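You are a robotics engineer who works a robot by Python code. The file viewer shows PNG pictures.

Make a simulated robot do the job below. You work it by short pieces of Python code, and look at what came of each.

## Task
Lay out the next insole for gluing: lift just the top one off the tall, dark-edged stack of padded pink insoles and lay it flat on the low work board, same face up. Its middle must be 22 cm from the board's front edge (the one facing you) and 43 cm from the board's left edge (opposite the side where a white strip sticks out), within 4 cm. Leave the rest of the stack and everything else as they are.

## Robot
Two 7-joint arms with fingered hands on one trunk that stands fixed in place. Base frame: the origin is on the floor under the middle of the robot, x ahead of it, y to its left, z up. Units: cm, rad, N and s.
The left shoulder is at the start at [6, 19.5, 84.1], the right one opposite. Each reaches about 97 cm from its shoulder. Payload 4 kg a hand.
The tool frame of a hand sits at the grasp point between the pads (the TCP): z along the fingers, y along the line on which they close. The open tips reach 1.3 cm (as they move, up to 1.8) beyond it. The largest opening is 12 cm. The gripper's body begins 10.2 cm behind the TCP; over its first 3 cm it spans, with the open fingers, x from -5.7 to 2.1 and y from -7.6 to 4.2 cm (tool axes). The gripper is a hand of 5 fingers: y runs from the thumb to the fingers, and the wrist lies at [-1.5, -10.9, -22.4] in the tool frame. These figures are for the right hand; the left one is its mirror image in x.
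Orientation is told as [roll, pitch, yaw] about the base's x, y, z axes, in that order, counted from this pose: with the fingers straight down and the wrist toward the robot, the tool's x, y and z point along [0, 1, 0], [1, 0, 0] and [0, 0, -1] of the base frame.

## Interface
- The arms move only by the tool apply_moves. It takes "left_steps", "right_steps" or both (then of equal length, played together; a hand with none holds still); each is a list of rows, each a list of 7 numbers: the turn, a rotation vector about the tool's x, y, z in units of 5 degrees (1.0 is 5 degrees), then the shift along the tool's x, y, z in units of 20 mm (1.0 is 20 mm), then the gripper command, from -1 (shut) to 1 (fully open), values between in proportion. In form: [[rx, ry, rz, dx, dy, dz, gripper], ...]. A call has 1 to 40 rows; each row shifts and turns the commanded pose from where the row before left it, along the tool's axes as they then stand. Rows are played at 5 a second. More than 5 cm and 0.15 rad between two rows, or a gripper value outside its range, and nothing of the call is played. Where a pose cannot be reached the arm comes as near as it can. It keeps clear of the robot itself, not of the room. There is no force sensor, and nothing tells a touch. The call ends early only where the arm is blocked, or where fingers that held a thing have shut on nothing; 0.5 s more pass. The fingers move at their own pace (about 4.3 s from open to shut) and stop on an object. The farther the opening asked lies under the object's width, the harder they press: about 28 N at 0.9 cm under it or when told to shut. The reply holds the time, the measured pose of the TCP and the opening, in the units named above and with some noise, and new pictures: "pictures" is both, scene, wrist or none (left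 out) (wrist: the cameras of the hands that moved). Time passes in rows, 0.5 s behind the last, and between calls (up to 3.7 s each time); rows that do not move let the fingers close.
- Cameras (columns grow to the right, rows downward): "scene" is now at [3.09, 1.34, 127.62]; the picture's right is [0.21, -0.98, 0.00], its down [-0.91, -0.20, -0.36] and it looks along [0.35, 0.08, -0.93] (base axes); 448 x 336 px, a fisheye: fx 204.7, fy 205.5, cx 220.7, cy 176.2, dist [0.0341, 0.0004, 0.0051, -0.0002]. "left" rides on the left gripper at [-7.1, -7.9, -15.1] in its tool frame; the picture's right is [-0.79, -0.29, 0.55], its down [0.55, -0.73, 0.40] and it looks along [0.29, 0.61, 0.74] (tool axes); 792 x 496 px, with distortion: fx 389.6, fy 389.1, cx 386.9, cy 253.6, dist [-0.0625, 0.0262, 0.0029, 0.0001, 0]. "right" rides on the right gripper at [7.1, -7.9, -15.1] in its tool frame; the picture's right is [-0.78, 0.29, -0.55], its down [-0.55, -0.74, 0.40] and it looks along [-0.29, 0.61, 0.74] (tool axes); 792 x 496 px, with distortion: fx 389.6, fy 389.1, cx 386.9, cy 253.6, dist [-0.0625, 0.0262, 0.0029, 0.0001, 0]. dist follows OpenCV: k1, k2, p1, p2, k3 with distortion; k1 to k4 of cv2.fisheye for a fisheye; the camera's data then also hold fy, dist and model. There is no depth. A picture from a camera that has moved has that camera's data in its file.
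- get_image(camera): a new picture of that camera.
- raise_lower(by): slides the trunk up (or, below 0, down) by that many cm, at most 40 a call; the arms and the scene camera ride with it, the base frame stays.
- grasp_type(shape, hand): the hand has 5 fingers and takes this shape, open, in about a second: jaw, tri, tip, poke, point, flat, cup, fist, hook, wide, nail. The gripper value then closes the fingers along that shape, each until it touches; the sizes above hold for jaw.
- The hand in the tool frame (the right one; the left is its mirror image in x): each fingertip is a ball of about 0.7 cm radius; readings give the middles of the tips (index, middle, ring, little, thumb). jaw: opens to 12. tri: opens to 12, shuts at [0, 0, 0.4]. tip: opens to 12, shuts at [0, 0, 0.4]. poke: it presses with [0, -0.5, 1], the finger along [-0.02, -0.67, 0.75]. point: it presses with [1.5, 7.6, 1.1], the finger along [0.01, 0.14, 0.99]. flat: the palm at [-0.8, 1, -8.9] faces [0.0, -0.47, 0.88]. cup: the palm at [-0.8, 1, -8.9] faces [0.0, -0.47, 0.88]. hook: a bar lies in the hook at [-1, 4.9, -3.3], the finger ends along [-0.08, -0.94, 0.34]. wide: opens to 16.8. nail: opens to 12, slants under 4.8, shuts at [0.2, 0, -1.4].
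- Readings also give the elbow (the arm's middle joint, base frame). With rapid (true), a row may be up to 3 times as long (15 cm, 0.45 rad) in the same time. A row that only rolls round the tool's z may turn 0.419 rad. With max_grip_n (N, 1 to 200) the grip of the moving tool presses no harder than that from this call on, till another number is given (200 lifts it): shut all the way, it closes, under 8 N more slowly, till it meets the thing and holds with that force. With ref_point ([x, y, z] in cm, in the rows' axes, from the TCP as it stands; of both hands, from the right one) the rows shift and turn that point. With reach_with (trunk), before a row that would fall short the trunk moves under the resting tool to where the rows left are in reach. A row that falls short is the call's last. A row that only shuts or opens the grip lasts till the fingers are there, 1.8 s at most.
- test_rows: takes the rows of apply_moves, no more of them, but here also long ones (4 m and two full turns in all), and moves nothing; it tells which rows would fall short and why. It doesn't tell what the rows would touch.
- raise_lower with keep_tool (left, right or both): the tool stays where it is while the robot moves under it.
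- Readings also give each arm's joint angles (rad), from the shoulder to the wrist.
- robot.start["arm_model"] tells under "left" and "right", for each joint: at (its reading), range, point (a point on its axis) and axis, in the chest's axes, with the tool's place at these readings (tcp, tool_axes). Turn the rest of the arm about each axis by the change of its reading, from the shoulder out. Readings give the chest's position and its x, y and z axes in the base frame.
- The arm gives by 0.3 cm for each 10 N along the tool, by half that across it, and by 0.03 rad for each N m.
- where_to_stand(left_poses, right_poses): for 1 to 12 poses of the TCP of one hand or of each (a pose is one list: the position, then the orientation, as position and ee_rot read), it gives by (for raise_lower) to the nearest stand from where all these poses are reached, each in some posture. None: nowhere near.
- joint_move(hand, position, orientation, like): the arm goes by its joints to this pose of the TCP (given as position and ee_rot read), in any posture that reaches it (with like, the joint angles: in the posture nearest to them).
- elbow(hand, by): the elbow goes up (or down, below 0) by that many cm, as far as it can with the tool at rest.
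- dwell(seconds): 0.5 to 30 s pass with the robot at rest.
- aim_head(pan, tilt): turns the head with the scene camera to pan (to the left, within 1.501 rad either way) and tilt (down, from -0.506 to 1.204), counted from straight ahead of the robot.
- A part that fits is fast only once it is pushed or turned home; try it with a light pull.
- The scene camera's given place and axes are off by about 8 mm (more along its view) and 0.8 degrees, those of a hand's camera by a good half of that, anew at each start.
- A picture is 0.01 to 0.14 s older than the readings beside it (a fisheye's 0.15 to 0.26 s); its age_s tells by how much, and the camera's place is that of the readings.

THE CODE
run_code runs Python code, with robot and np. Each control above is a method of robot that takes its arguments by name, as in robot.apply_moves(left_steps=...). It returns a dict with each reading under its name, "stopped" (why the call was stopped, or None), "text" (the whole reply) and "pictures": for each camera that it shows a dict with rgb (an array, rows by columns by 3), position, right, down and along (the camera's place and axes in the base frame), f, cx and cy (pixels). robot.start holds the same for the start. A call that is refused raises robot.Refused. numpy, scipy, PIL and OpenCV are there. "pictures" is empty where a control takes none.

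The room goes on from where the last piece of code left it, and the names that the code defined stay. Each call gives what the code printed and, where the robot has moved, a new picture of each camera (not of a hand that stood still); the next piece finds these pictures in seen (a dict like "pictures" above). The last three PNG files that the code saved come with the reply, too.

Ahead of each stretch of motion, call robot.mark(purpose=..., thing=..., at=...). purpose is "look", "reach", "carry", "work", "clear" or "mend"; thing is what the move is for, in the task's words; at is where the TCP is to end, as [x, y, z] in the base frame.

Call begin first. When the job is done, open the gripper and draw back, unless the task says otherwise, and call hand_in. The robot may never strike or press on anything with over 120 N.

Request:
begin()

```text
The code runs in /workdir/runs/start0.
t: 0.0
left_position: [59.33, 32.82, 72.18]
left_ee_rot: [0.001, 0.002, 0.001]
left_width: 11.96
left_shape: jaw
left_fingertips: [[-0.52, 6.71, 0.52], [1.08, 6.65, 0.5], [2.77, 6.77, -0.02], [4.4, 6.97, -1.82], [0.02, -6.72, 0.16]]
left_joint angles: [-0.419, 0.319, -0.597, 2.007, -0.241, 0.18, 0.014]
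left_elbow: [19.6, 27.11, 116.06]
right_position: [64.87, -19.29, 65.84]
right_ee_rot: [-0.001, 0.001, -0.001]
right_width: 11.99
right_shape: jaw
right_fingertips: [[0.59, 6.66, 0.43], [-1.12, 6.76, 0.49], [-2.84, 6.82, 0.1], [-4.32, 6.92, -1.78], [0.0, -6.67, 0.25]]
right_joint angles: [-0.675, 0.716, -0.7, 1.861, 0.12, 0.089, 0.012]
right_elbow: [27.27, -15.03, 111.94]
trunk travel left (down, up): [-26.3, 32.7]
chest position: [0.16, 0.01, 83.92]
chest axes: [[1.0, -0.0002, -0.0021], [0.0002, 1.0, -0.0005], [0.0021, 0.0005, 1.0]]
head pan, tilt: [0.216, 1.201]
at 0 s; pictures: scene, right, left
```

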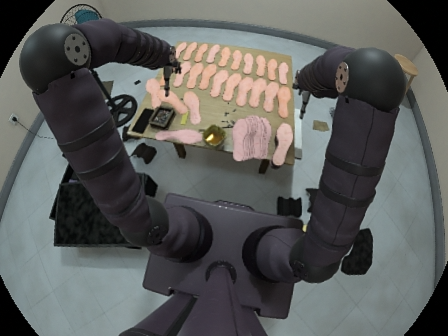

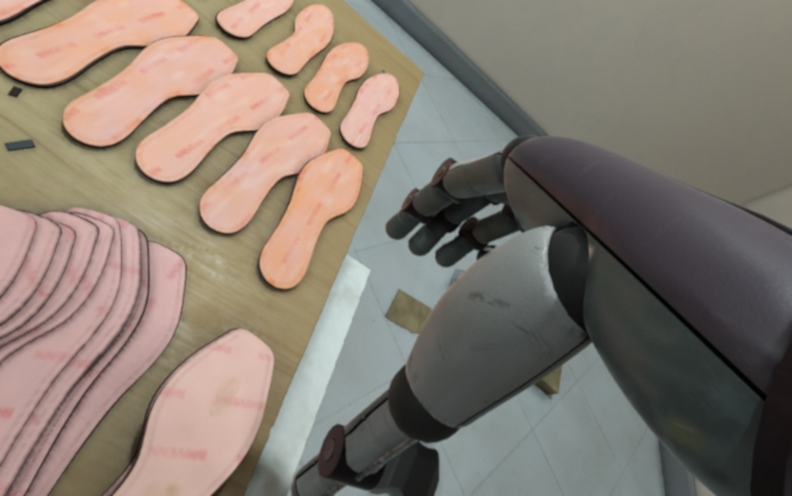

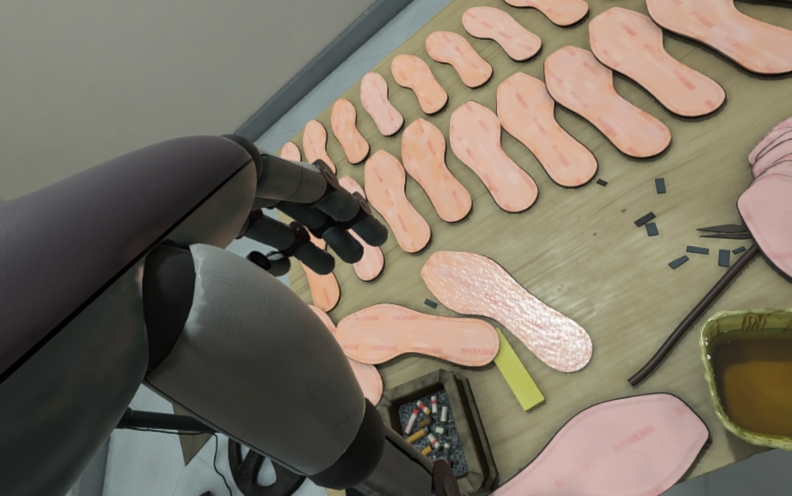

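```python
from PIL import Image
import cv2, os
S=robot.start
print(S.keys())
for k,v in S['pictures'].items():
    print(k,{a:b for a,b in v.items() if a!='rgb'})
print(S['arm_model'])
def save(p,name,box=None,s=1):
    im=Image.fromarray(np.array(p['rgb'] if isinstance(p,dict) else p).astype(np.uint8))
    if box: im=im.crop(box)
    im=im.resize((int(im.width*s),int(im.height*s)),Image.BICUBIC)
    im.save(name)
r=robot.get_image(camera='scene')
print(r.keys())
save(S['pictures']['scene'],'sc.png',(110,30,330,190),6)
save(S['pictures']['right'],'r.png',None,2)
save(S['pictures']['left'],'l.png',None,2)
```

```text
dict_keys(['stopped', 'text', 't', 'left_position', 'left_ee_rot', 'left_width', 'left_shape', 'left_fingertips', 'left_joint angles', 'left_elbow', 'right_position', 'right_ee_rot', 'right_width', 'right_shape', 'right_fingertips', 'right_joint angles', 'right_elbow', 'trunk travel left (down, up)', 'chest position', 'chest axes', 'head pan, tilt', 'pictures', 'arm_model'])
scene {'position': array([  3.09,   1.34, 127.62]), 'right': array([ 0.2142, -0.9768,  0.    ]), 'down': array([-0.9112, -0.1998, -0.3604]), 'along': array([ 0.352 ,  0.0772, -0.9328]), 'f': 204.7, 'cx': 220.7, 'cy': 176.2, 'fy': 205.5, 'dist': array([ 0.0341,  0.0004,  0.0051, -0.0002]), 'model': 'fisheye', 'age_s': 0.182}
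right {'position': array([ 57.  , -12.17,  80.81]), 'right': array([ 0.29  , -0.7847,  0.5479]), 'down': array([-0.7353, -0.5491, -0.3971]), 'along': array([ 0.6125, -0.2877, -0.7362]), 'f': 389.6, 'cx': 386.9, 'cy': 253.6, 'fy': 389.1, 'dist': array([-0.0625,  0.0262,  0.0029,  0.0001,  0.    ]), 'model': 'radial', 'age_s': 0.04}
left {'position': array([51.44, 25.66, 87.27]), 'right': array([-0.2918, -0.7842, -0.5477]), 'down': array([-0.7345,  0.5505, -0.3968]), 'along': array([ 0.6125,  0.2864, -0.7367]), 'f': 389.6, 'cx': 386.9, 'cy': 253.6, 'fy': 389.1, 'dist': array([-0.0625,  0.0262,  0.0029,  0.0001,  0.    ]), 'model': 'radial', 'age_s': 0.024}
{'left': {'at': [-0.41905, 0.32027, -0.59655, 2.00713, -0.24016, 0.17994, 0.01309], 'range': [[-2.25147, 2.25147], [-1.46608, 2.05949], [-2.56563, 2.56563], [0.03491, 2.56563], [-2.86234, 2.86234], [-2.00713, 2.00713], [-3.00197, 3.00197]], 'point': [[5.86, 13.73, -15.56], [5.83, 19.42, 0.05], [8.84, 21.59, 9.95], [19.45, 26.99, 31.87], [30.28, 27.81, 26.93], [48.08, 34.24, 10.73], [52.31, 34.24, 5.15]], 'axis': [[-0.002, 0.3425, 0.9395], [0.4075, 0.8583, -0.312], [-0.2856, -0.2047, -0.9362], [-0.1502, 0.9744, -0.1673], [-0.7372, 0.0024, 0.6757], [0.0108, 0.9999, 0.0082], [-0.6043, 0.0, 0.7968]], 'slides': [False, False, False, False, False, False, False], 'tcp': [59.01, 32.74, -11.61], 'tool_axes': [[0.0004, 1.0, 0.0003], [1.0, -0.0004, 0.0031], [0.0031, 0.0003, -1.0]]}, 'right': {'at': [-0.67579, 0.71593, -0.70023, 1.86017, 0.12025, 0.08936, 0.01309], 'range': [[-2.25147, 2.25147], [-1.46608, 2.05949], [-2.56563, 2.56563], [0.03491, 2.56563], [-2.86234, 2.86234], [-2.00713, 2.00713], [-3.00197, 3.00197]], 'point': [[5.86, -13.8, -15.58], [5.83, -19.5, 0.03], [11.22, -18.17, 9.02], [27.02, -14.9, 28.05], [37.4, -14.38,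 22.19], [53.66, -20.84, 4.46], [57.89, -20.83, -1.12]], 'axis': [[0.002, 0.3433, -0.9392], [-0.6261, 0.7328, 0.2666], [0.5103, 0.1265, 0.8507], [-0.0989, 0.9912, -0.0881], [0.6732, 0.0014, -0.7395], [-0.0103, 0.9999, -0.0074], [0.6045, 0.0003, -0.7966]], 'slides': [False, False, False, False, False, False, False], 'tcp': [64.6, -19.33, -17.88], 'tool_axes': [[0.0001, 1.0, 0.0005], [1.0, -0.0001, 0.0033], [0.0033, 0.0005, -1.0]]}}
dict_keys(['stopped', 'text', 'taken', 'pictures'])
at 0 s; pictures: sc.png, r.png, l.png
```

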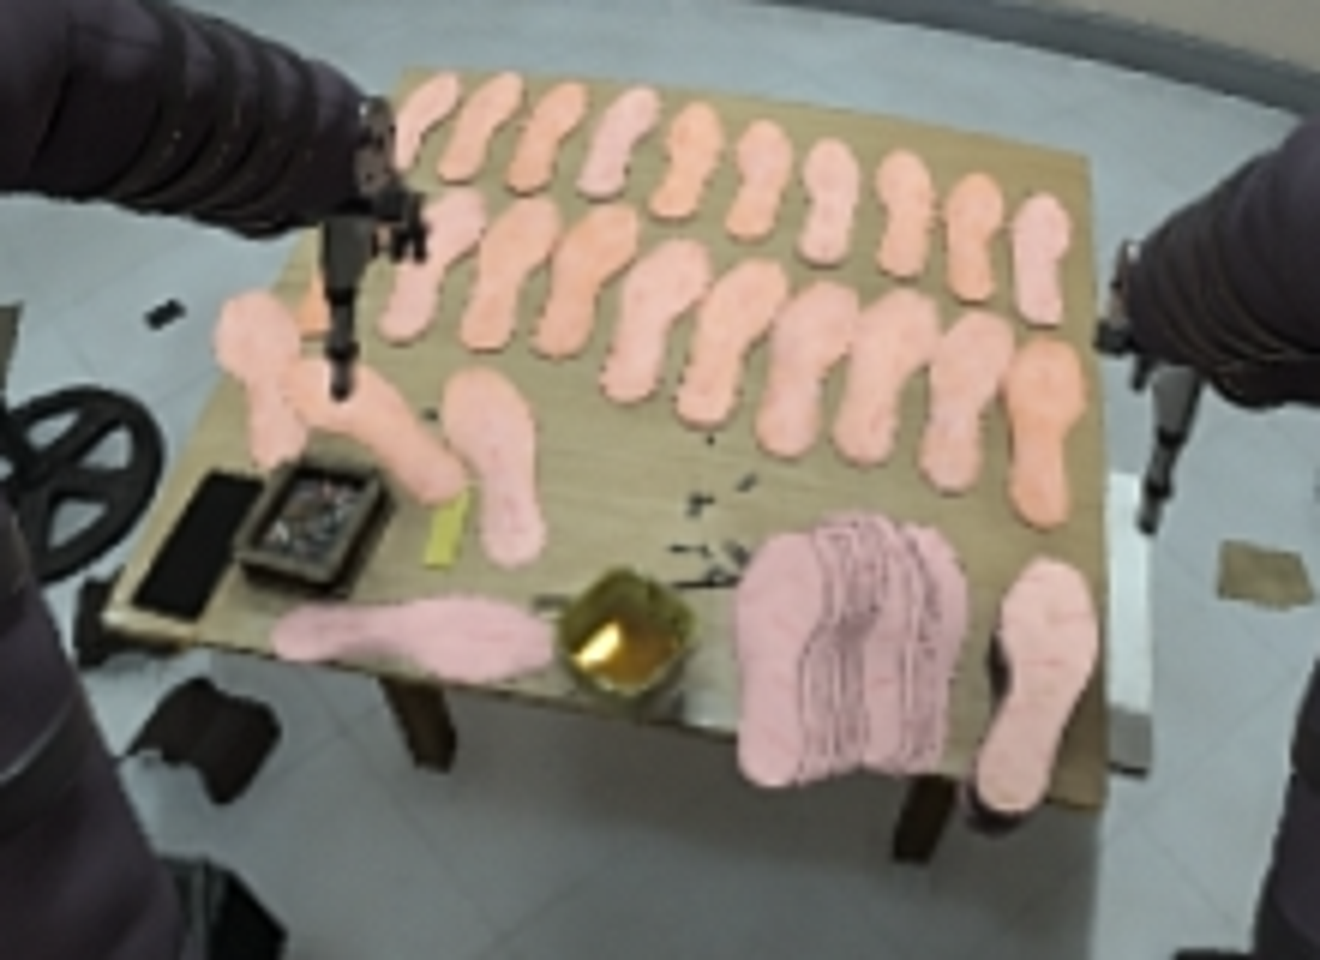

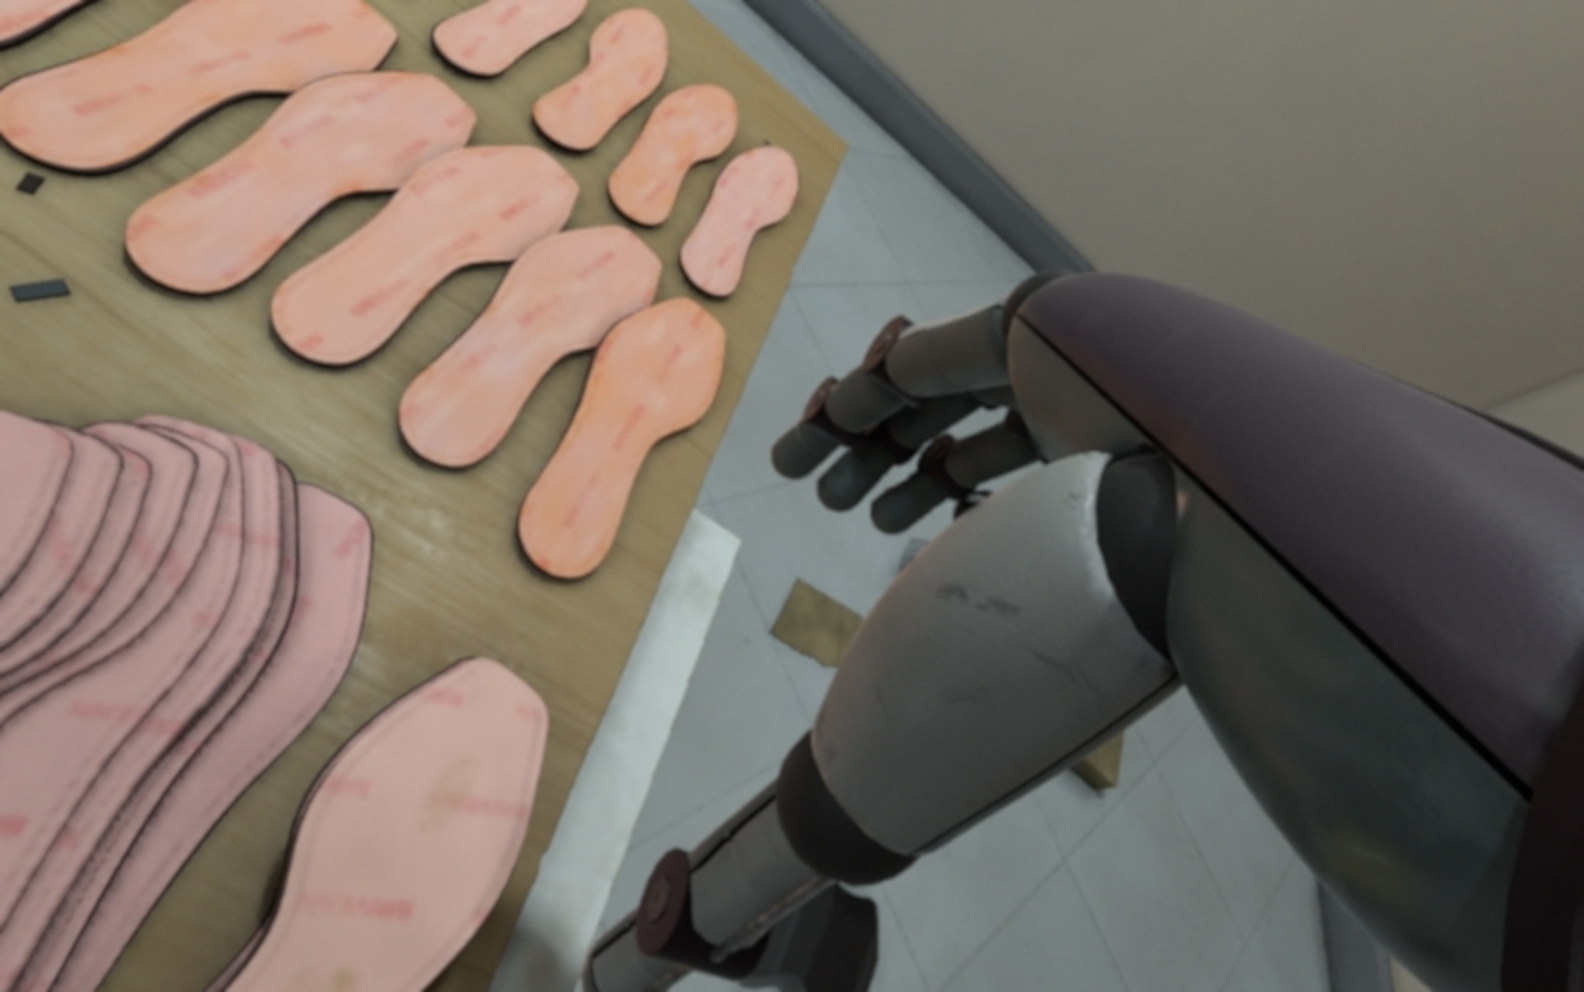

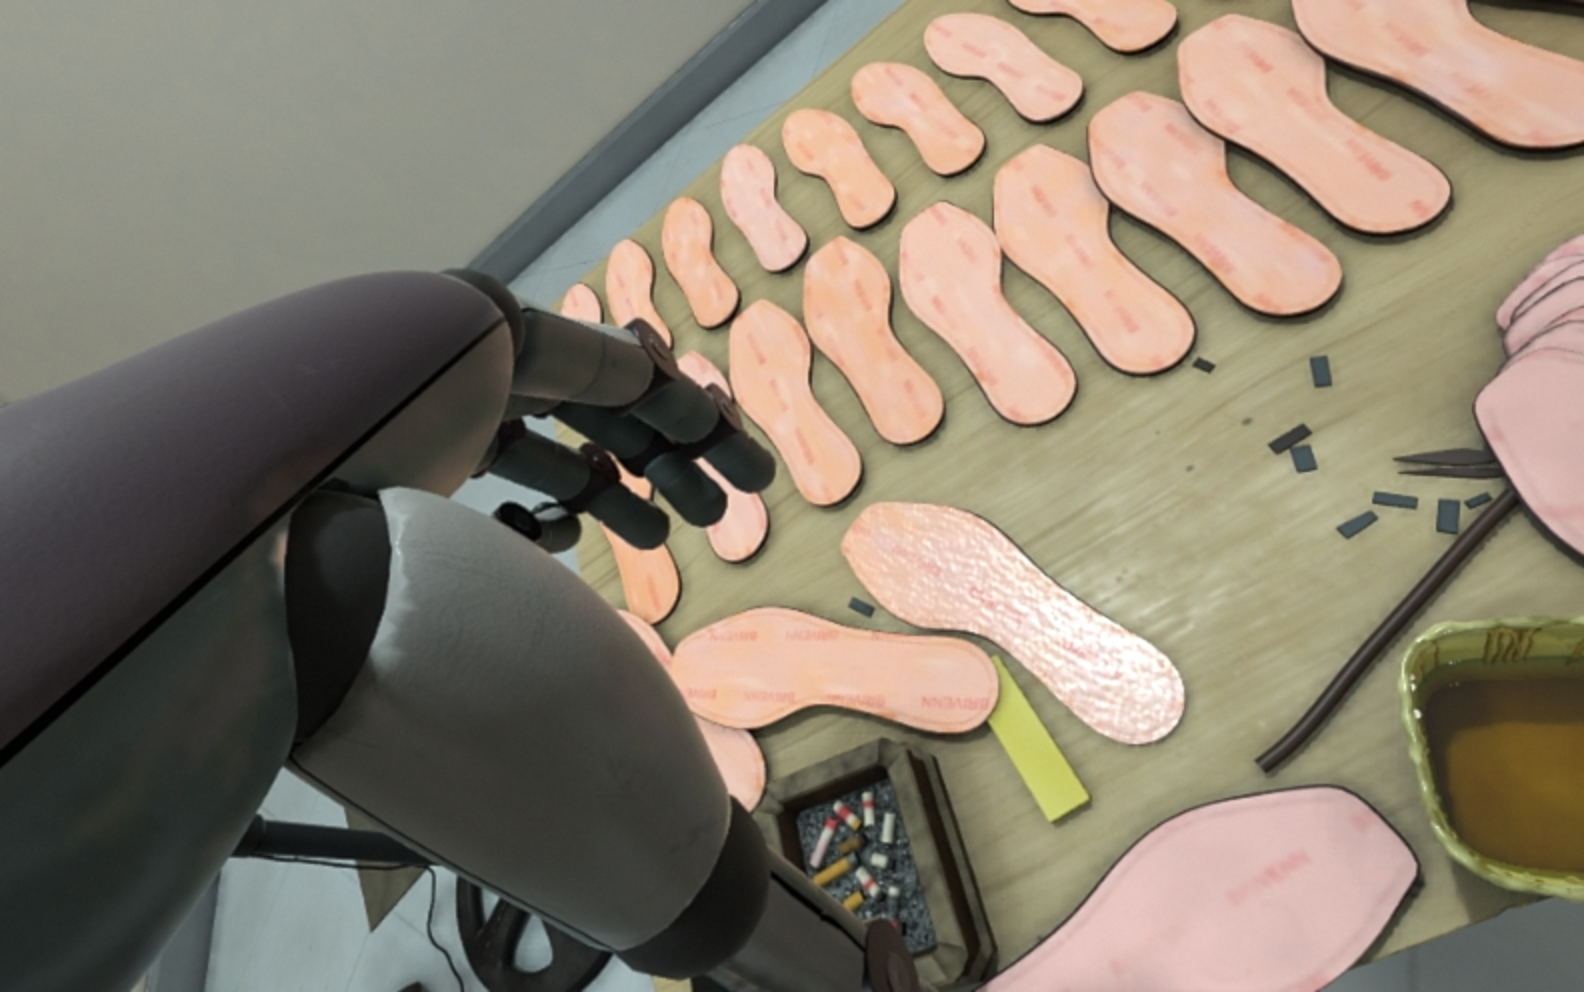

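```python
def ray(p,u,v):
    K=np.array([[p['f'],0,p['cx']],[0,p.get('fy',p['f']),p['cy']],[0,0,1.]])
    pt=np.array([[[u,v]]],float)
    if p.get('model')=='fisheye':
        x=cv2.fisheye.undistortPoints(pt,K,np.array(p['dist']).reshape(4,1))[0,0]
    else:
        x=cv2.undistortPoints(pt,K,np.array(p['dist']))[0,0]
    d=x[0]*np.array(p['right'])+x[1]*np.array(p['down'])+np.array(p['along'])
    return np.array(p['position'],float),d/np.linalg.norm(d)
def onz(p,u,v,z):
    o,d=ray(p,u,v); return o+d*(z-o[2])/d[2]
def proj(p,X):
    X=np.atleast_2d(np.array(X,float))-np.array(p['position'])
    c=np.stack([X@np.array(p['right']),X@np.array(p['down']),X@np.array(p['along'])],1)
    K=np.array([[p['f'],0,p['cx']],[0,p.get('fy',p['f']),p['cy']],[0,0,1.]])
    if p.get('model')=='fisheye':
        return cv2.fisheye.projectPoints(c.reshape(-1,1,3),np.zeros(3),np.zeros(3),K,np.array(p['dist']).reshape(4,1))[0].reshape(-1,2)
    return cv2.projectPoints(c.reshape(-1,1,3),np.zeros(3),np.zeros(3),K,np.array(p['dist']))[0].reshape(-1,2)
def tri(obs):
    A=np.zeros((3,3));b=np.zeros(3);R=[]
    for p,u,v in obs:
        o,d=ray(p,u,v);M=np.eye(3)-np.outer(d,d);A+=M;b+=M@o;R.append((o,M))
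    X=np.linalg.solve(A,b)
    return X.round(2),[round(float(np.linalg.norm(M@(X-o))),2) for o,M in R]
def avg(cam,n=8):
    L=[robot.get_image(camera=cam)['pictures'][cam] for i in range(n)]
    p=dict(L[-1]); p['rgb']=np.mean([np.array(l['rgb'],float) for l in L],0)
    for k in ['position','right','down','along']:
        p[k]=np.mean([l[k] for l in L],0)
    return p
sc=avg('scene',12); R0=avg('right',4); L0=avg('left',4)
def s6(x,y): return (110+(x+.5)/6-.5,30+(y+.5)/6-.5)
def h(x,y): return ((x+.5)/2-.5,(y+.5)/2-.5)
print('scrap1',tri([(R0,*h(30,184)),(L0,*h(1204,366))]),tri([(R0,*h(30,184)),(L0,*h(1204,366)),(sc,*s6(711,439))]))
print('scrap2',tri([(R0,*h(40,290)),(L0,*h(1321,371))]),tri([(R0,*h(40,290)),(L0,*h(1321,371)),(sc,*s6(747,483))]))
print('corner far right',tri([(R0,*h(848,149)),(sc,*s6(1089,155))]))
print('strip',tri([(R0,*h(741,540)),(sc,*s6(1150,476))]))
print('toe',tri([(R0,*h(482,657)),(sc,*s6(1040,558))]))
save(sc,'sc.png',(220,100,320,180),12)
save(sc,'sc2.png',(110,30,330,190),6)
```

```text
scrap1 (array([79.32, 13.54, 41.75]), [0.36, 0.36]) (array([79.29, 13.66, 41.31]), [0.62, 0.23, 0.53])
scrap2 (array([74.86,  9.35, 41.9 ]), [0.42, 0.42]) (array([74.81,  9.46, 41.39]), [0.69, 0.29, 0.57])
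corner far right (array([139.84, -21.26,  39.09]), [0.24, 0.24])
strip (array([ 89.68, -28.54,  36.57]), [0.55, 0.55])
toe (array([ 69.48, -16.  ,  45.16]), [0.47, 0.47])
at 0 s; pictures: sc.png, sc2.png
```

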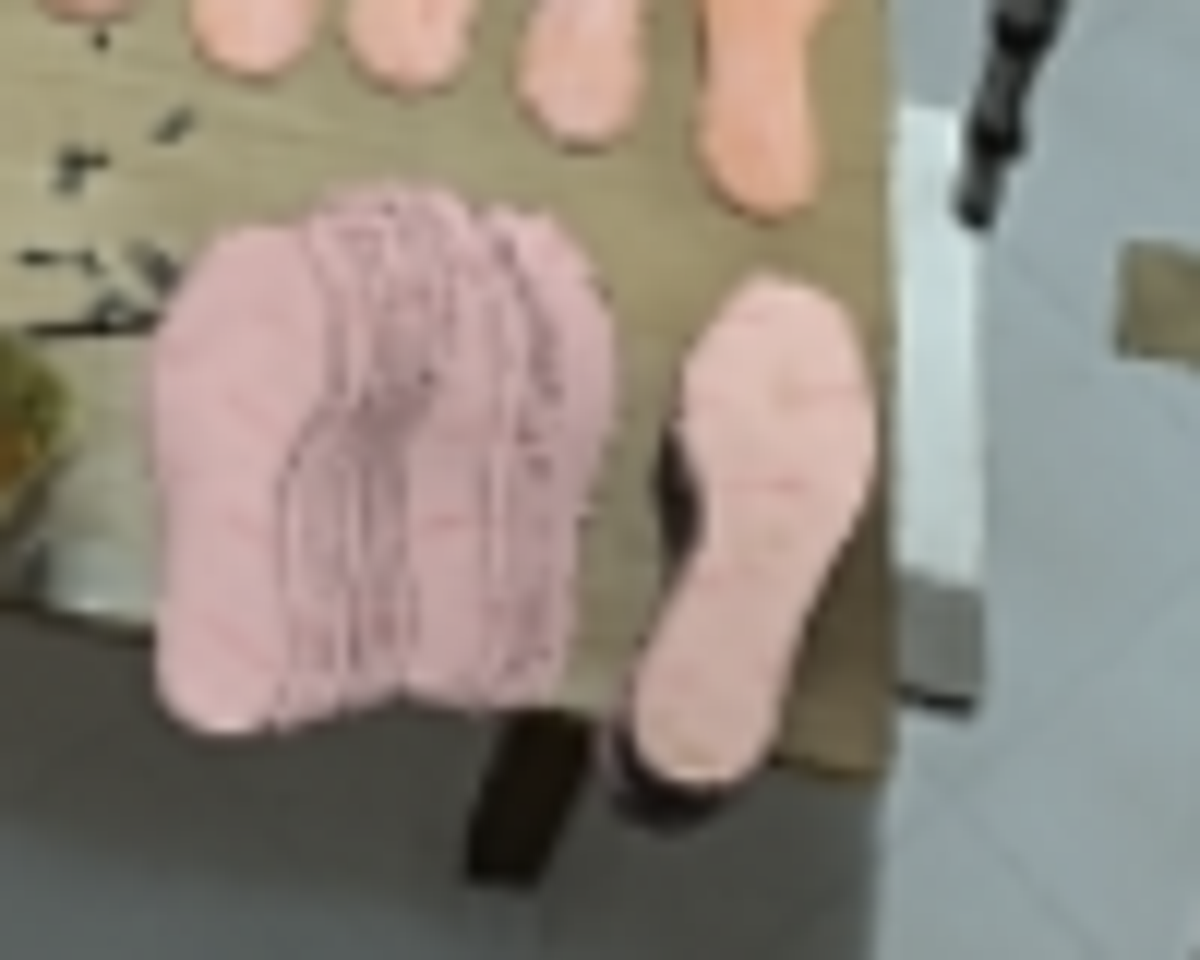

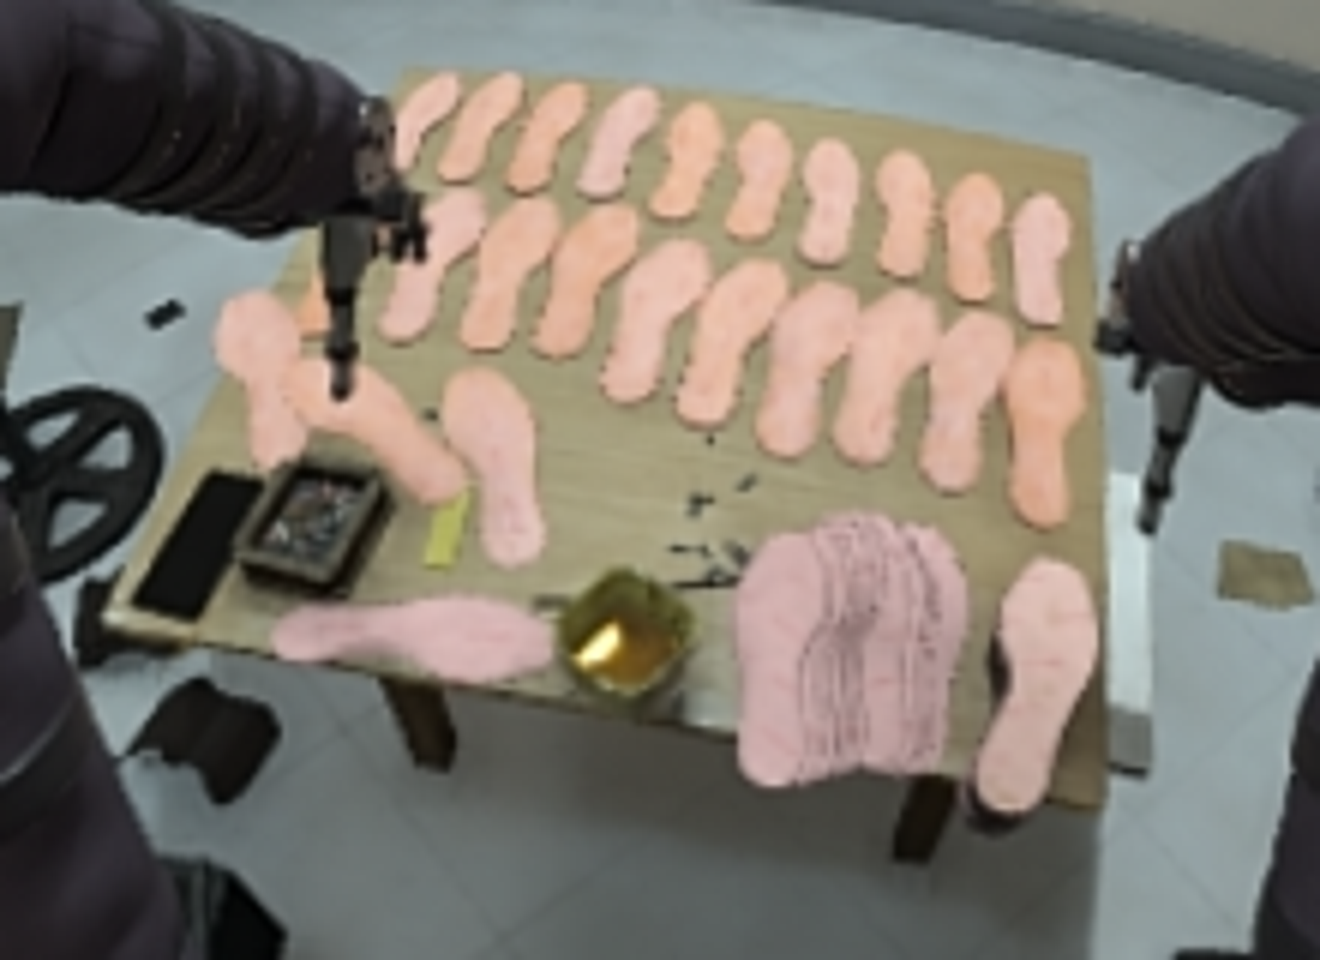

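```python
from PIL import ImageDraw
def ortho(p,z,x0,x1,y0,y1,s=10,grid=10):
    xs=np.arange(x1,x0,-1/s); ys=np.arange(y1,y0,-1/s)
    X,Y=np.meshgrid(xs,ys,indexing='ij')
    P=np.stack([X.ravel(),Y.ravel(),np.full(X.size,z)],1)
    uv=proj(p,P).astype(np.float32)
    c=(P-p['position']); dep=c@p['along']; bad=dep<0.45*np.linalg.norm(c,axis=1)
    uv[bad]=-100
    uv=uv.reshape(*X.shape,2)
    im=cv2.remap(np.array(p['rgb']).astype(np.uint8),uv[...,0],uv[...,1],cv2.INTER_CUBIC)
    im=Image.fromarray(im); d=ImageDraw.Draw(im,'RGBA')
    if grid:
        for x in np.arange(np.ceil(x0/grid)*grid,x1,grid):
            d.line([(0,(x1-x)*s),(im.width,(x1-x)*s)],fill=(0,0,255,90)); d.text((2,(x1-x)*s),str(x),fill=(255,255,0))
        for y in np.arange(np.ceil(y0/grid)*grid,y1,grid):
            d.line([((y1-y)*s,0),((y1-y)*s,im.height)],fill=(0,0,255,90)); d.text(((y1-y)*s+2,2),str(y),fill=(255,255,0))
    return im
for n,p in [('o1',sc),('o2',R0),('o3',L0)]:
    ortho(p,41,35,145,-35,80,10).save(n+'.png')
for n,q in dict(fl=(103,618),fr=(1104,808),br=(1089,155),bl=(402,66)).items():
    print(n,onz(sc,*s6(*q),41).round(1),onz(sc,*s6(*q),40).round(1))
```

```text
fl [49.5 63.4 41. ] [50.  64.1 40. ]
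fr [ 49.4 -24.6  41. ] [ 49.9 -24.9  40. ]
br [137.1 -21.   41. ] [138.6 -21.3  40. ]
bl [135.9  64.7  41. ] [137.4  65.4  40. ]
at 0 s; pictures: o1.png, o2.png, o3.png
```

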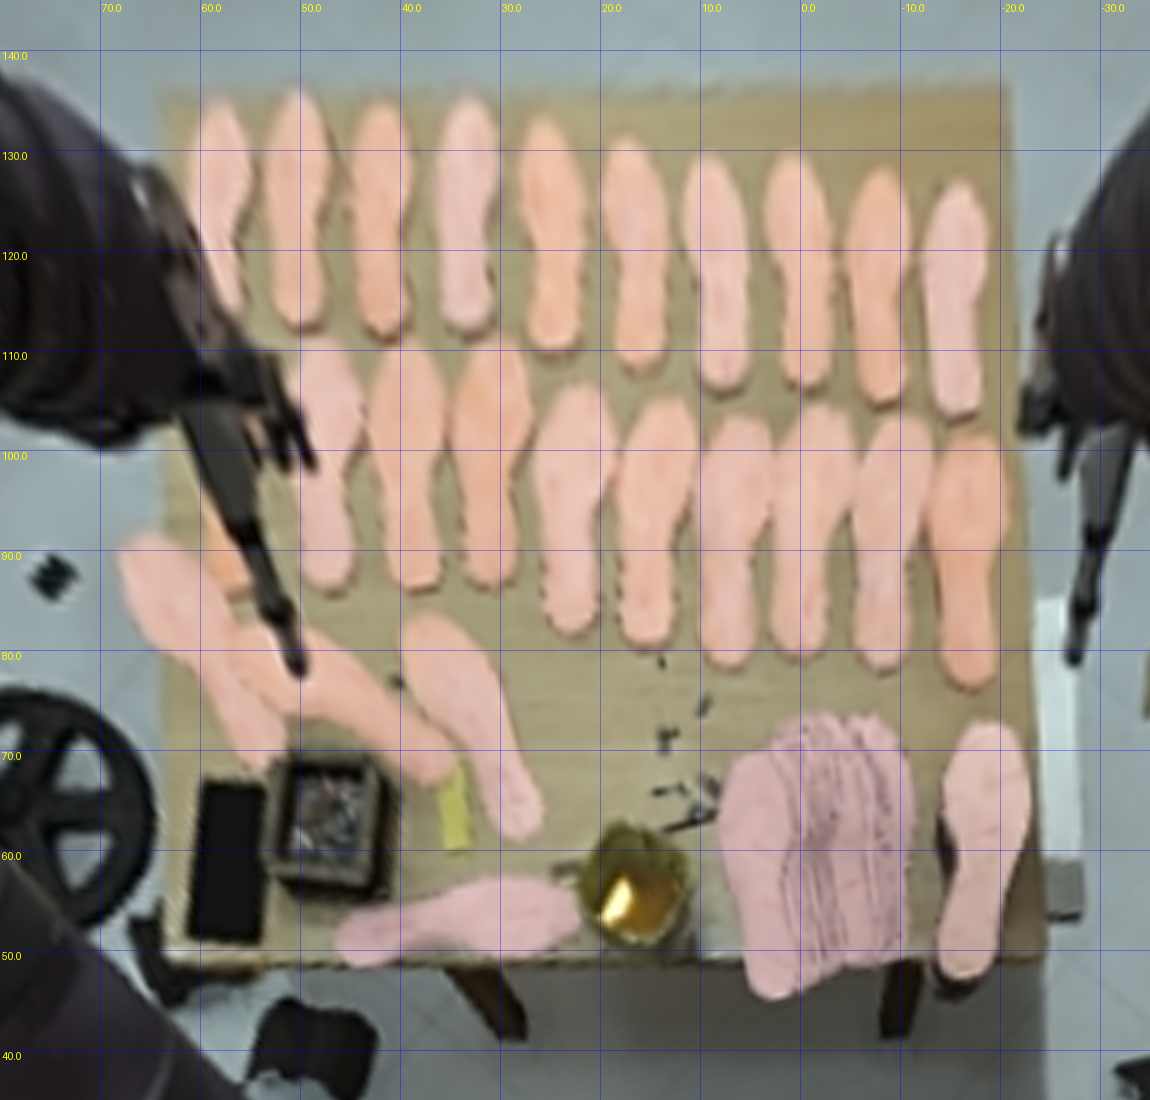

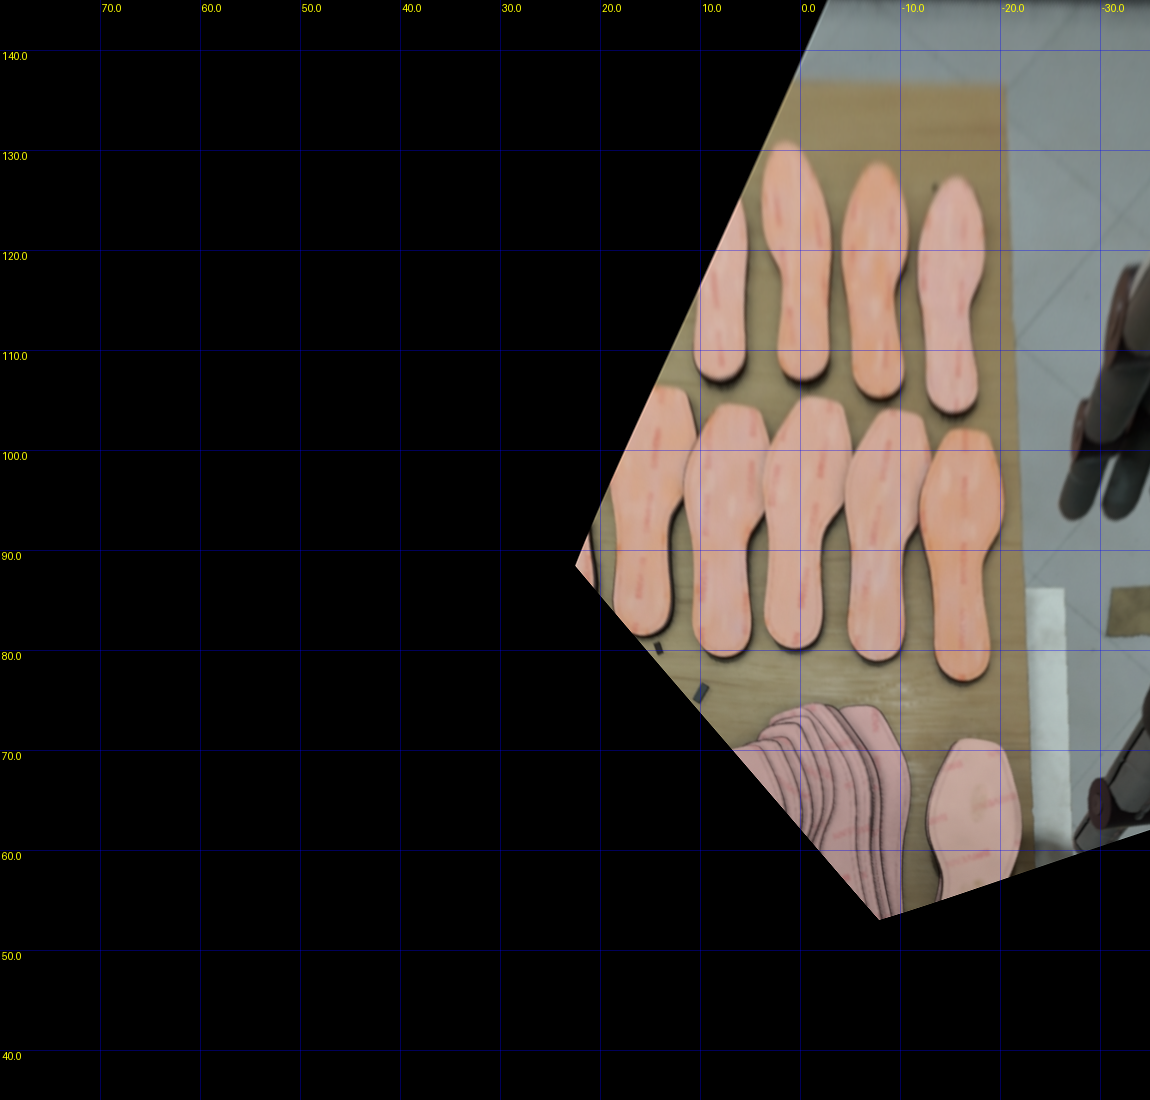

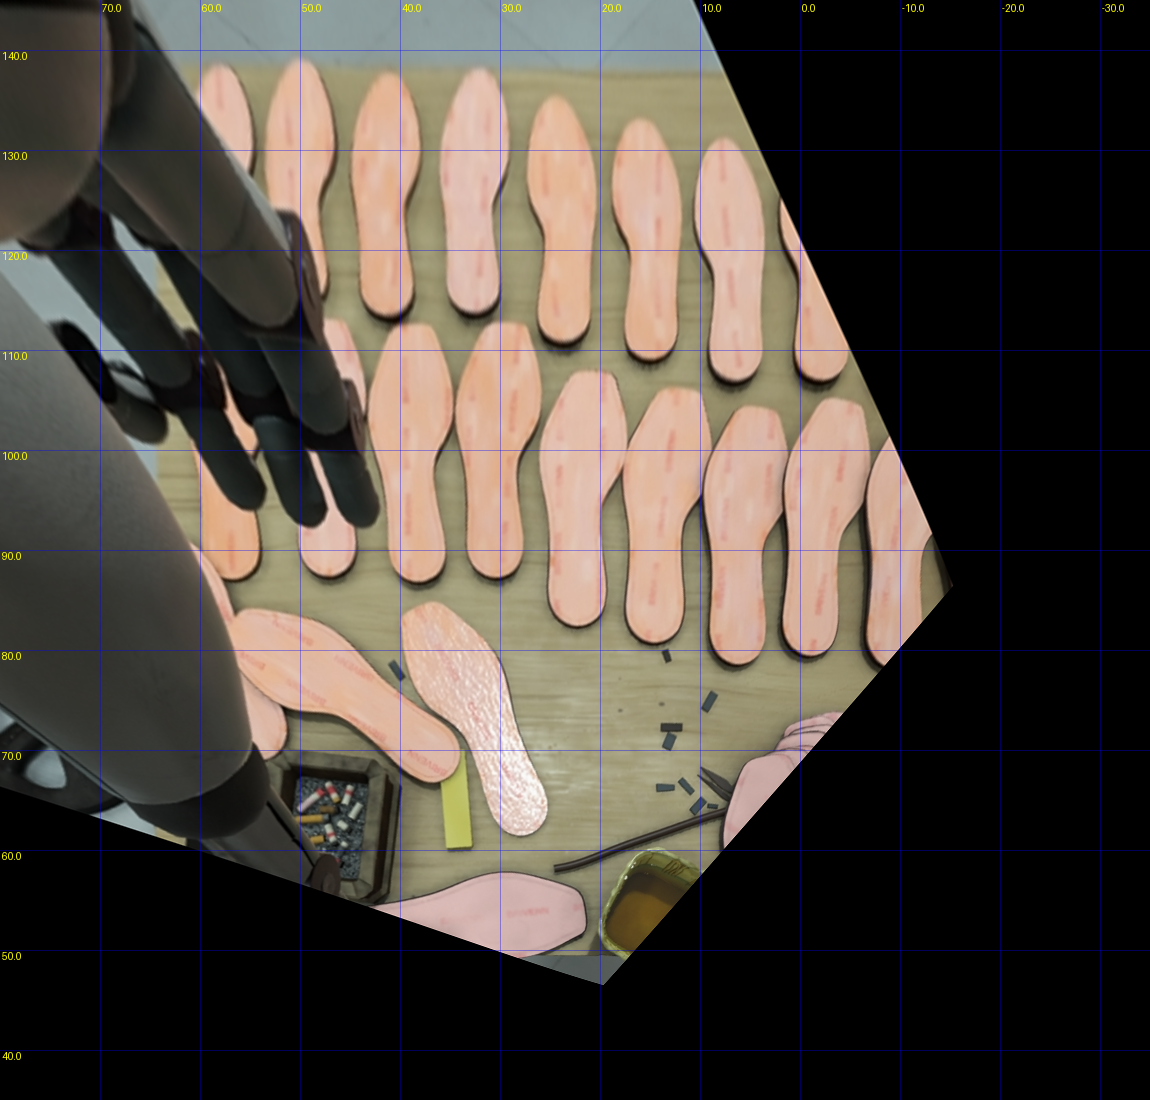

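```python
from scipy.spatial.transform import Rotation as Rot, Slerp
RT0=np.array([[0,1,0],[1,0,0],[0,0,-1.]]).T
def Rm(rpy): return Rot.from_euler('xyz',rpy).as_matrix()@RT0
def rows_to(p0,r0,p1,r1,g0,g1,n):
    R0_,R1_=Rm(r0),Rm(r1)
    sl=Slerp([0,1],Rot.from_matrix([R0_,R1_]))
    p0=np.array(p0,float);p1=np.array(p1,float)
    rows=[];Rp=R0_;pp=p0
    for i in range(1,n+1):
        s=i/n;Rn=sl(s).as_matrix();pn=p0+(p1-p0)*s
        rv=Rot.from_matrix(Rp.T@Rn).as_rotvec()
        rows.append([*map(float,np.degrees(rv)/5),*map(float,Rp.T@(pn-pp)/2),float(g0+(g1-g0)*s)])
        Rp,pp=Rn,pn
    return rows
def G(w): return w/6-1
st=S
rows=rows_to(S['right_position'],S['right_ee_rot'],[55,-16,56],[0,0,1.43],1,1,12)+rows_to([55,-16,56],[0,0,1.43],[55,-16,45.5],[0,0,1.43],1,1,3)+rows_to([55,-16,45.5],[0,0,1.43],[55,-16,58],[0,0,1.43],1,1,3)+rows_to([55,-16,58],[0,0,1.43],[70,20,56],[0,0,2.0],1,1,10)+rows_to([70,20,56],[0,0,2.0],[70,20,42],[0,0,2.0],1,1,4)
print(robot.test_rows(right_steps=rows)['text'])
ims=[ortho(p,45.5,40,75,-28,-5,25,5) for p in (sc,R0)]
im=Image.new('RGB',(ims[0].width*2,ims[0].height));im.paste(ims[0],(0,0));im.paste(ims[1],(ims[0].width,0));im.save('o1.png')
save(R0,'r.png',(80,310,320,496),5)
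```

```text
right hand would fall short: row 27, 28, 29, 30, 31, 32 (row 27: the arm is stretched; short by 0.9 cm and 0.017 rad; no clear posture reaches the last pose from here; with reach_with the robot looks for a place from which the rows are in reach)
right fingertips at the last pose, as now bent (base frame): [[66.6, 25.9, 41.7], [68.2, 26.6, 41.7], [69.7, 27.4, 42.2], [71.0, 28.1, 44.0], [72.7, 13.9, 42.0]]
at 0 s; pictures: scene, o1.png, r.png
```

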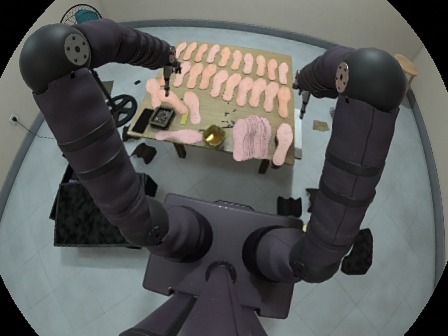

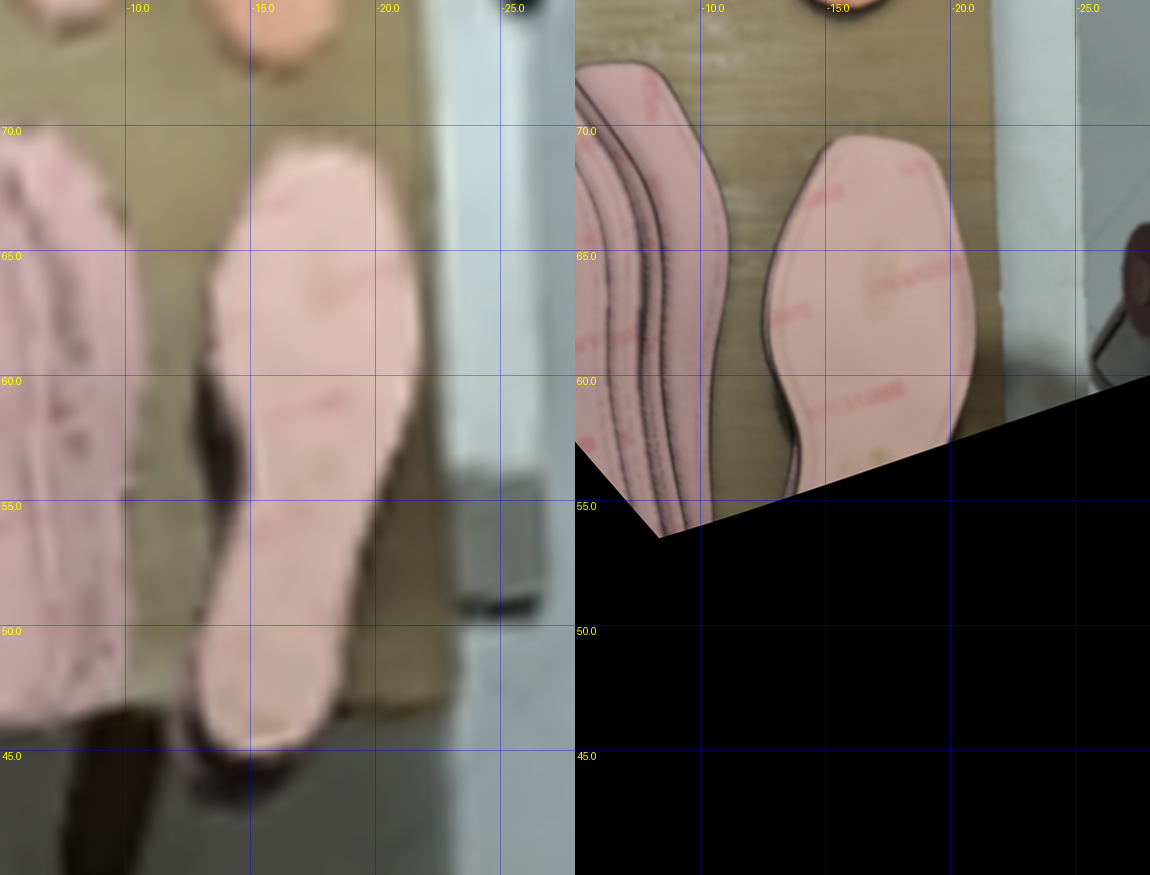

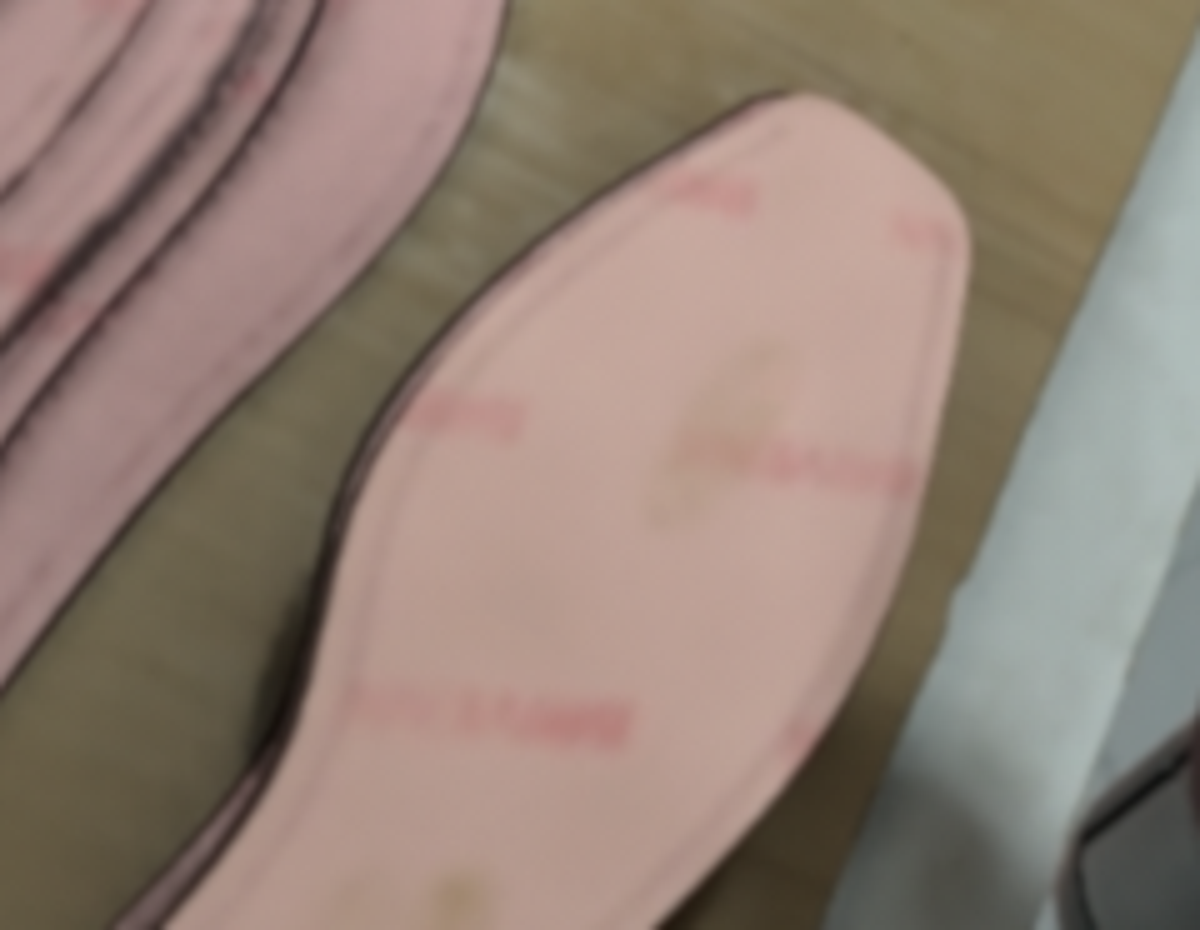

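```python
def chain(poses,ns,gs):
    rows=[]
    for i,n in enumerate(ns):
        rows+=rows_to(*poses[i],*poses[i+1],gs[i],gs[i+1],n)
    return rows
Lp=[(S['left_position'],S['left_ee_rot']),([56,8,65],[0,0,-0.85]),([54.5,-16.5,54],[0,0,-1.73]),([54.5,-16.5,46],[0,0,-1.73]),([54.5,-16.5,58],[0,0,-1.73]),([69,20,56],[0,0,-1.1]),([69,20,42],[0,0,-1.1])]
RV=([52,-40,50],[0,-0.35,1.0])
Rp=[(S['right_position'],S['right_ee_rot']),([56,-35,59],[0,-0.2,0.6]),RV,RV,RV,RV,RV]
ns=[8,8,3,4,10,4]
print(robot.test_rows(left_steps=chain(Lp,ns,[1]*7),right_steps=chain(Rp,ns,[1]*7))['text'])
for z in (0,10,20,30,40,50):
    X=onz(R0,420,455,z);print(X.round(1),proj(sc,X).round(0))
print(proj(sc,[[52,-40,50],[52,-40,40],[52,-40,0],[40,-50,50]]))
save(sc,'sc.png',(250,40,448,300),4)
```

```text
every row is in reach
left fingertips at the last pose, as now bent (base frame): [[71.4, 13.7, 41.5], [73.0, 14.4, 41.5], [74.5, 15.1, 42.0], [75.9, 15.7, 43.8], [65.9, 25.9, 41.8]]
right fingertips at the last pose, as now bent (base frame): [[54.9, -34.2, 51.9], [56.4, -35.1, 51.9], [57.8, -36.1, 52.4], [58.7, -37.4, 54.2], [48.6, -45.2, 47.6]]
[ 79.8 -70.1   0. ] [[334. 163.]]
[ 76.9 -62.9  10. ] [[332. 159.]]
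[ 74.1 -55.7  20. ] [[330. 154.]]
[ 71.3 -48.6  30. ] [[327. 148.]]
[ 68.5 -41.4  40. ] [[324. 140.]]
[ 65.7 -34.2  50. ] [[319. 131.]]
[[330.4020297  158.15546122]
 [321.40132507 166.80002339]
 [295.66233054 190.53442734]
 [349.09463542 186.41221408]]
at 0 s; pictures: scene, sc.png
```

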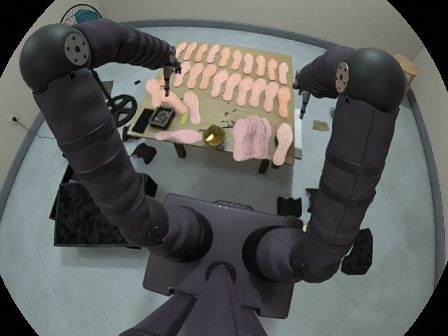

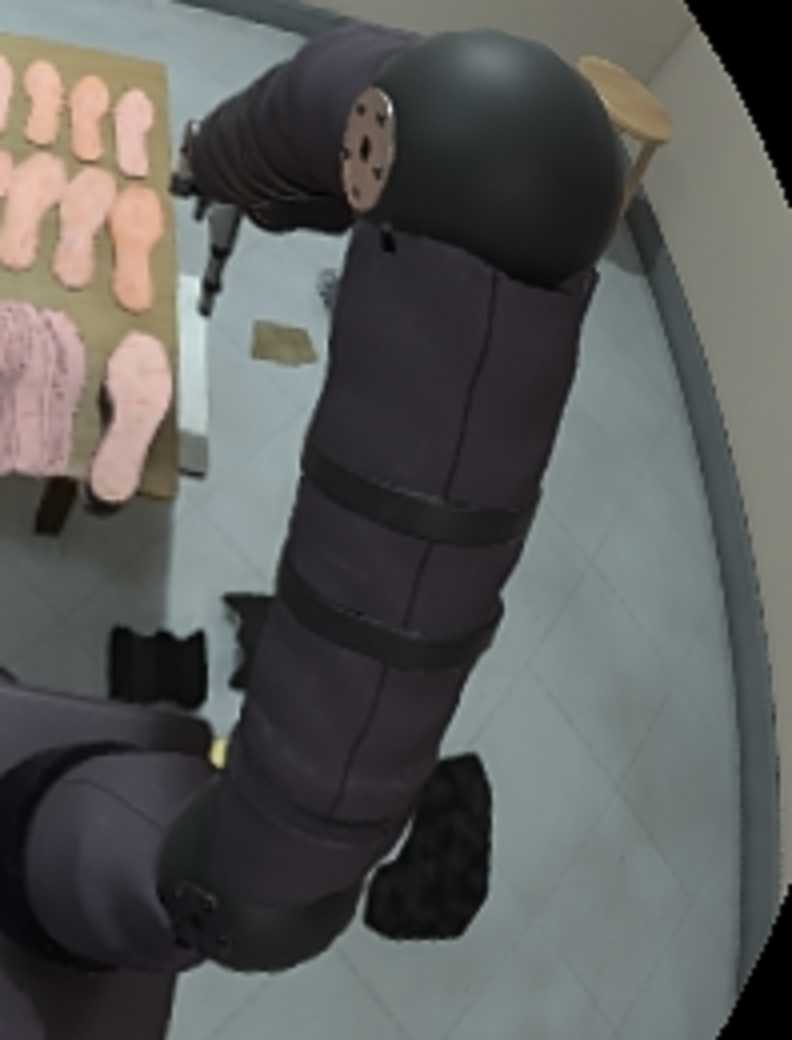

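```python
robot.mark(purpose='reach',thing='top insole of the tall dark-edged stack',at=[54.5,-16.5,54])
r=robot.grasp_type(shape='tri',hand='left')
print(r['text'])
n=10
ls=rows_to(r['left_position'],r['left_ee_rot'],[55,5,62],[0,0,-0.95],1,G(9.5),n)
rs=rows_to(r['right_position'],r['right_ee_rot'],[52,-40,51],[0,-0.35,0.95],1,1,n)
r=robot.apply_moves(left_steps=ls,right_steps=rs)
print(r['text'])
```

```text
t: 0.9
left_position: [59.31, 32.85, 72.18]
left_ee_rot: [-0.001, 0.002, 0.001]
left_width: 12.0
left_shape: tri
left_fingertips: [[-0.91, 6.73, 0.5], [0.99, 6.72, 0.5], [2.46, -1.09, -5.86], [3.92, -1.21, -6.73], [-0.02, -6.72, 0.11]]
left_joint angles: [-0.417, 0.319, -0.595, 2.007, -0.239, 0.182, 0.012]
left_elbow: [19.68, 27.1, 116.05]
right_position: [64.85, -19.26, 65.85]
right_ee_rot: [-0.003, 0.003, -0.001]
right_width: 11.99
right_shape: jaw
right_fingertips: [[0.59, 6.66, 0.43], [-1.12, 6.76, 0.49], [-2.84, 6.82, 0.1], [-4.32, 6.92, -1.78], [0.0, -6.67, 0.25]]
right_joint angles: [-0.677, 0.716, -0.702, 1.861, 0.12, 0.091, 0.014]
right_elbow: [27.37, -15.05, 111.93]
trunk travel left (down, up): [-26.3, 32.7]
chest position: [0.16, 0.01, 83.92]
chest axes: [[1.0, 0.0, -0.0021], [0.0, 1.0, -0.0005], [0.0021, 0.0005, 1.0]]
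head pan, tilt: [0.216, 1.201]
t: 4.3
left_position: [54.85, 4.94, 62.16]
left_ee_rot: [0.002, 0.0, -0.949]
left_width: 9.6
left_shape: tri
left_fingertips: [[-0.74, 5.46, 0.49], [0.9, 5.48, 0.49], [2.4, -1.04, -6.63], [3.7, -1.12, -7.3], [-0.02, -5.6, 0.4]]
left_joint angles: [-0.03, 0.564, 0.255, 2.103, -0.33, 0.094, -0.476]
left_elbow: [27.98, 27.7, 110.4]
right_position: [52.03, -39.99, 50.88]
right_ee_rot: [-0.002, -0.354, 0.95]
right_width: 12.0
right_shape: jaw
right_fingertips: [[0.59, 6.66, 0.43], [-1.12, 6.76, 0.49], [-2.84, 6.82, 0.1], [-4.32, 6.92, -1.78], [0.0, -6.67, 0.25]]
right_joint angles: [0.918, 0.768, 0.04, 1.824, -2.161, -0.894, 0.426]
right_elbow: [22.56, -47.27, 98.06]
left joints allow a turn about the tool's z of: [3.316, -1.745]
right joints allow a turn about the tool's z of: [2.094, -4.189]
trunk travel left (down, up): [-26.3, 32.7]
chest position: [0.09, -0.15, 84.08]
chest axes: [[1.0, 0.0, -0.0018], [0.0, 1.0, 0.001], [0.0018, -0.001, 1.0]]
head pan, tilt: [0.216, 1.201]
at 4 s; pictures: scene, right, left
```

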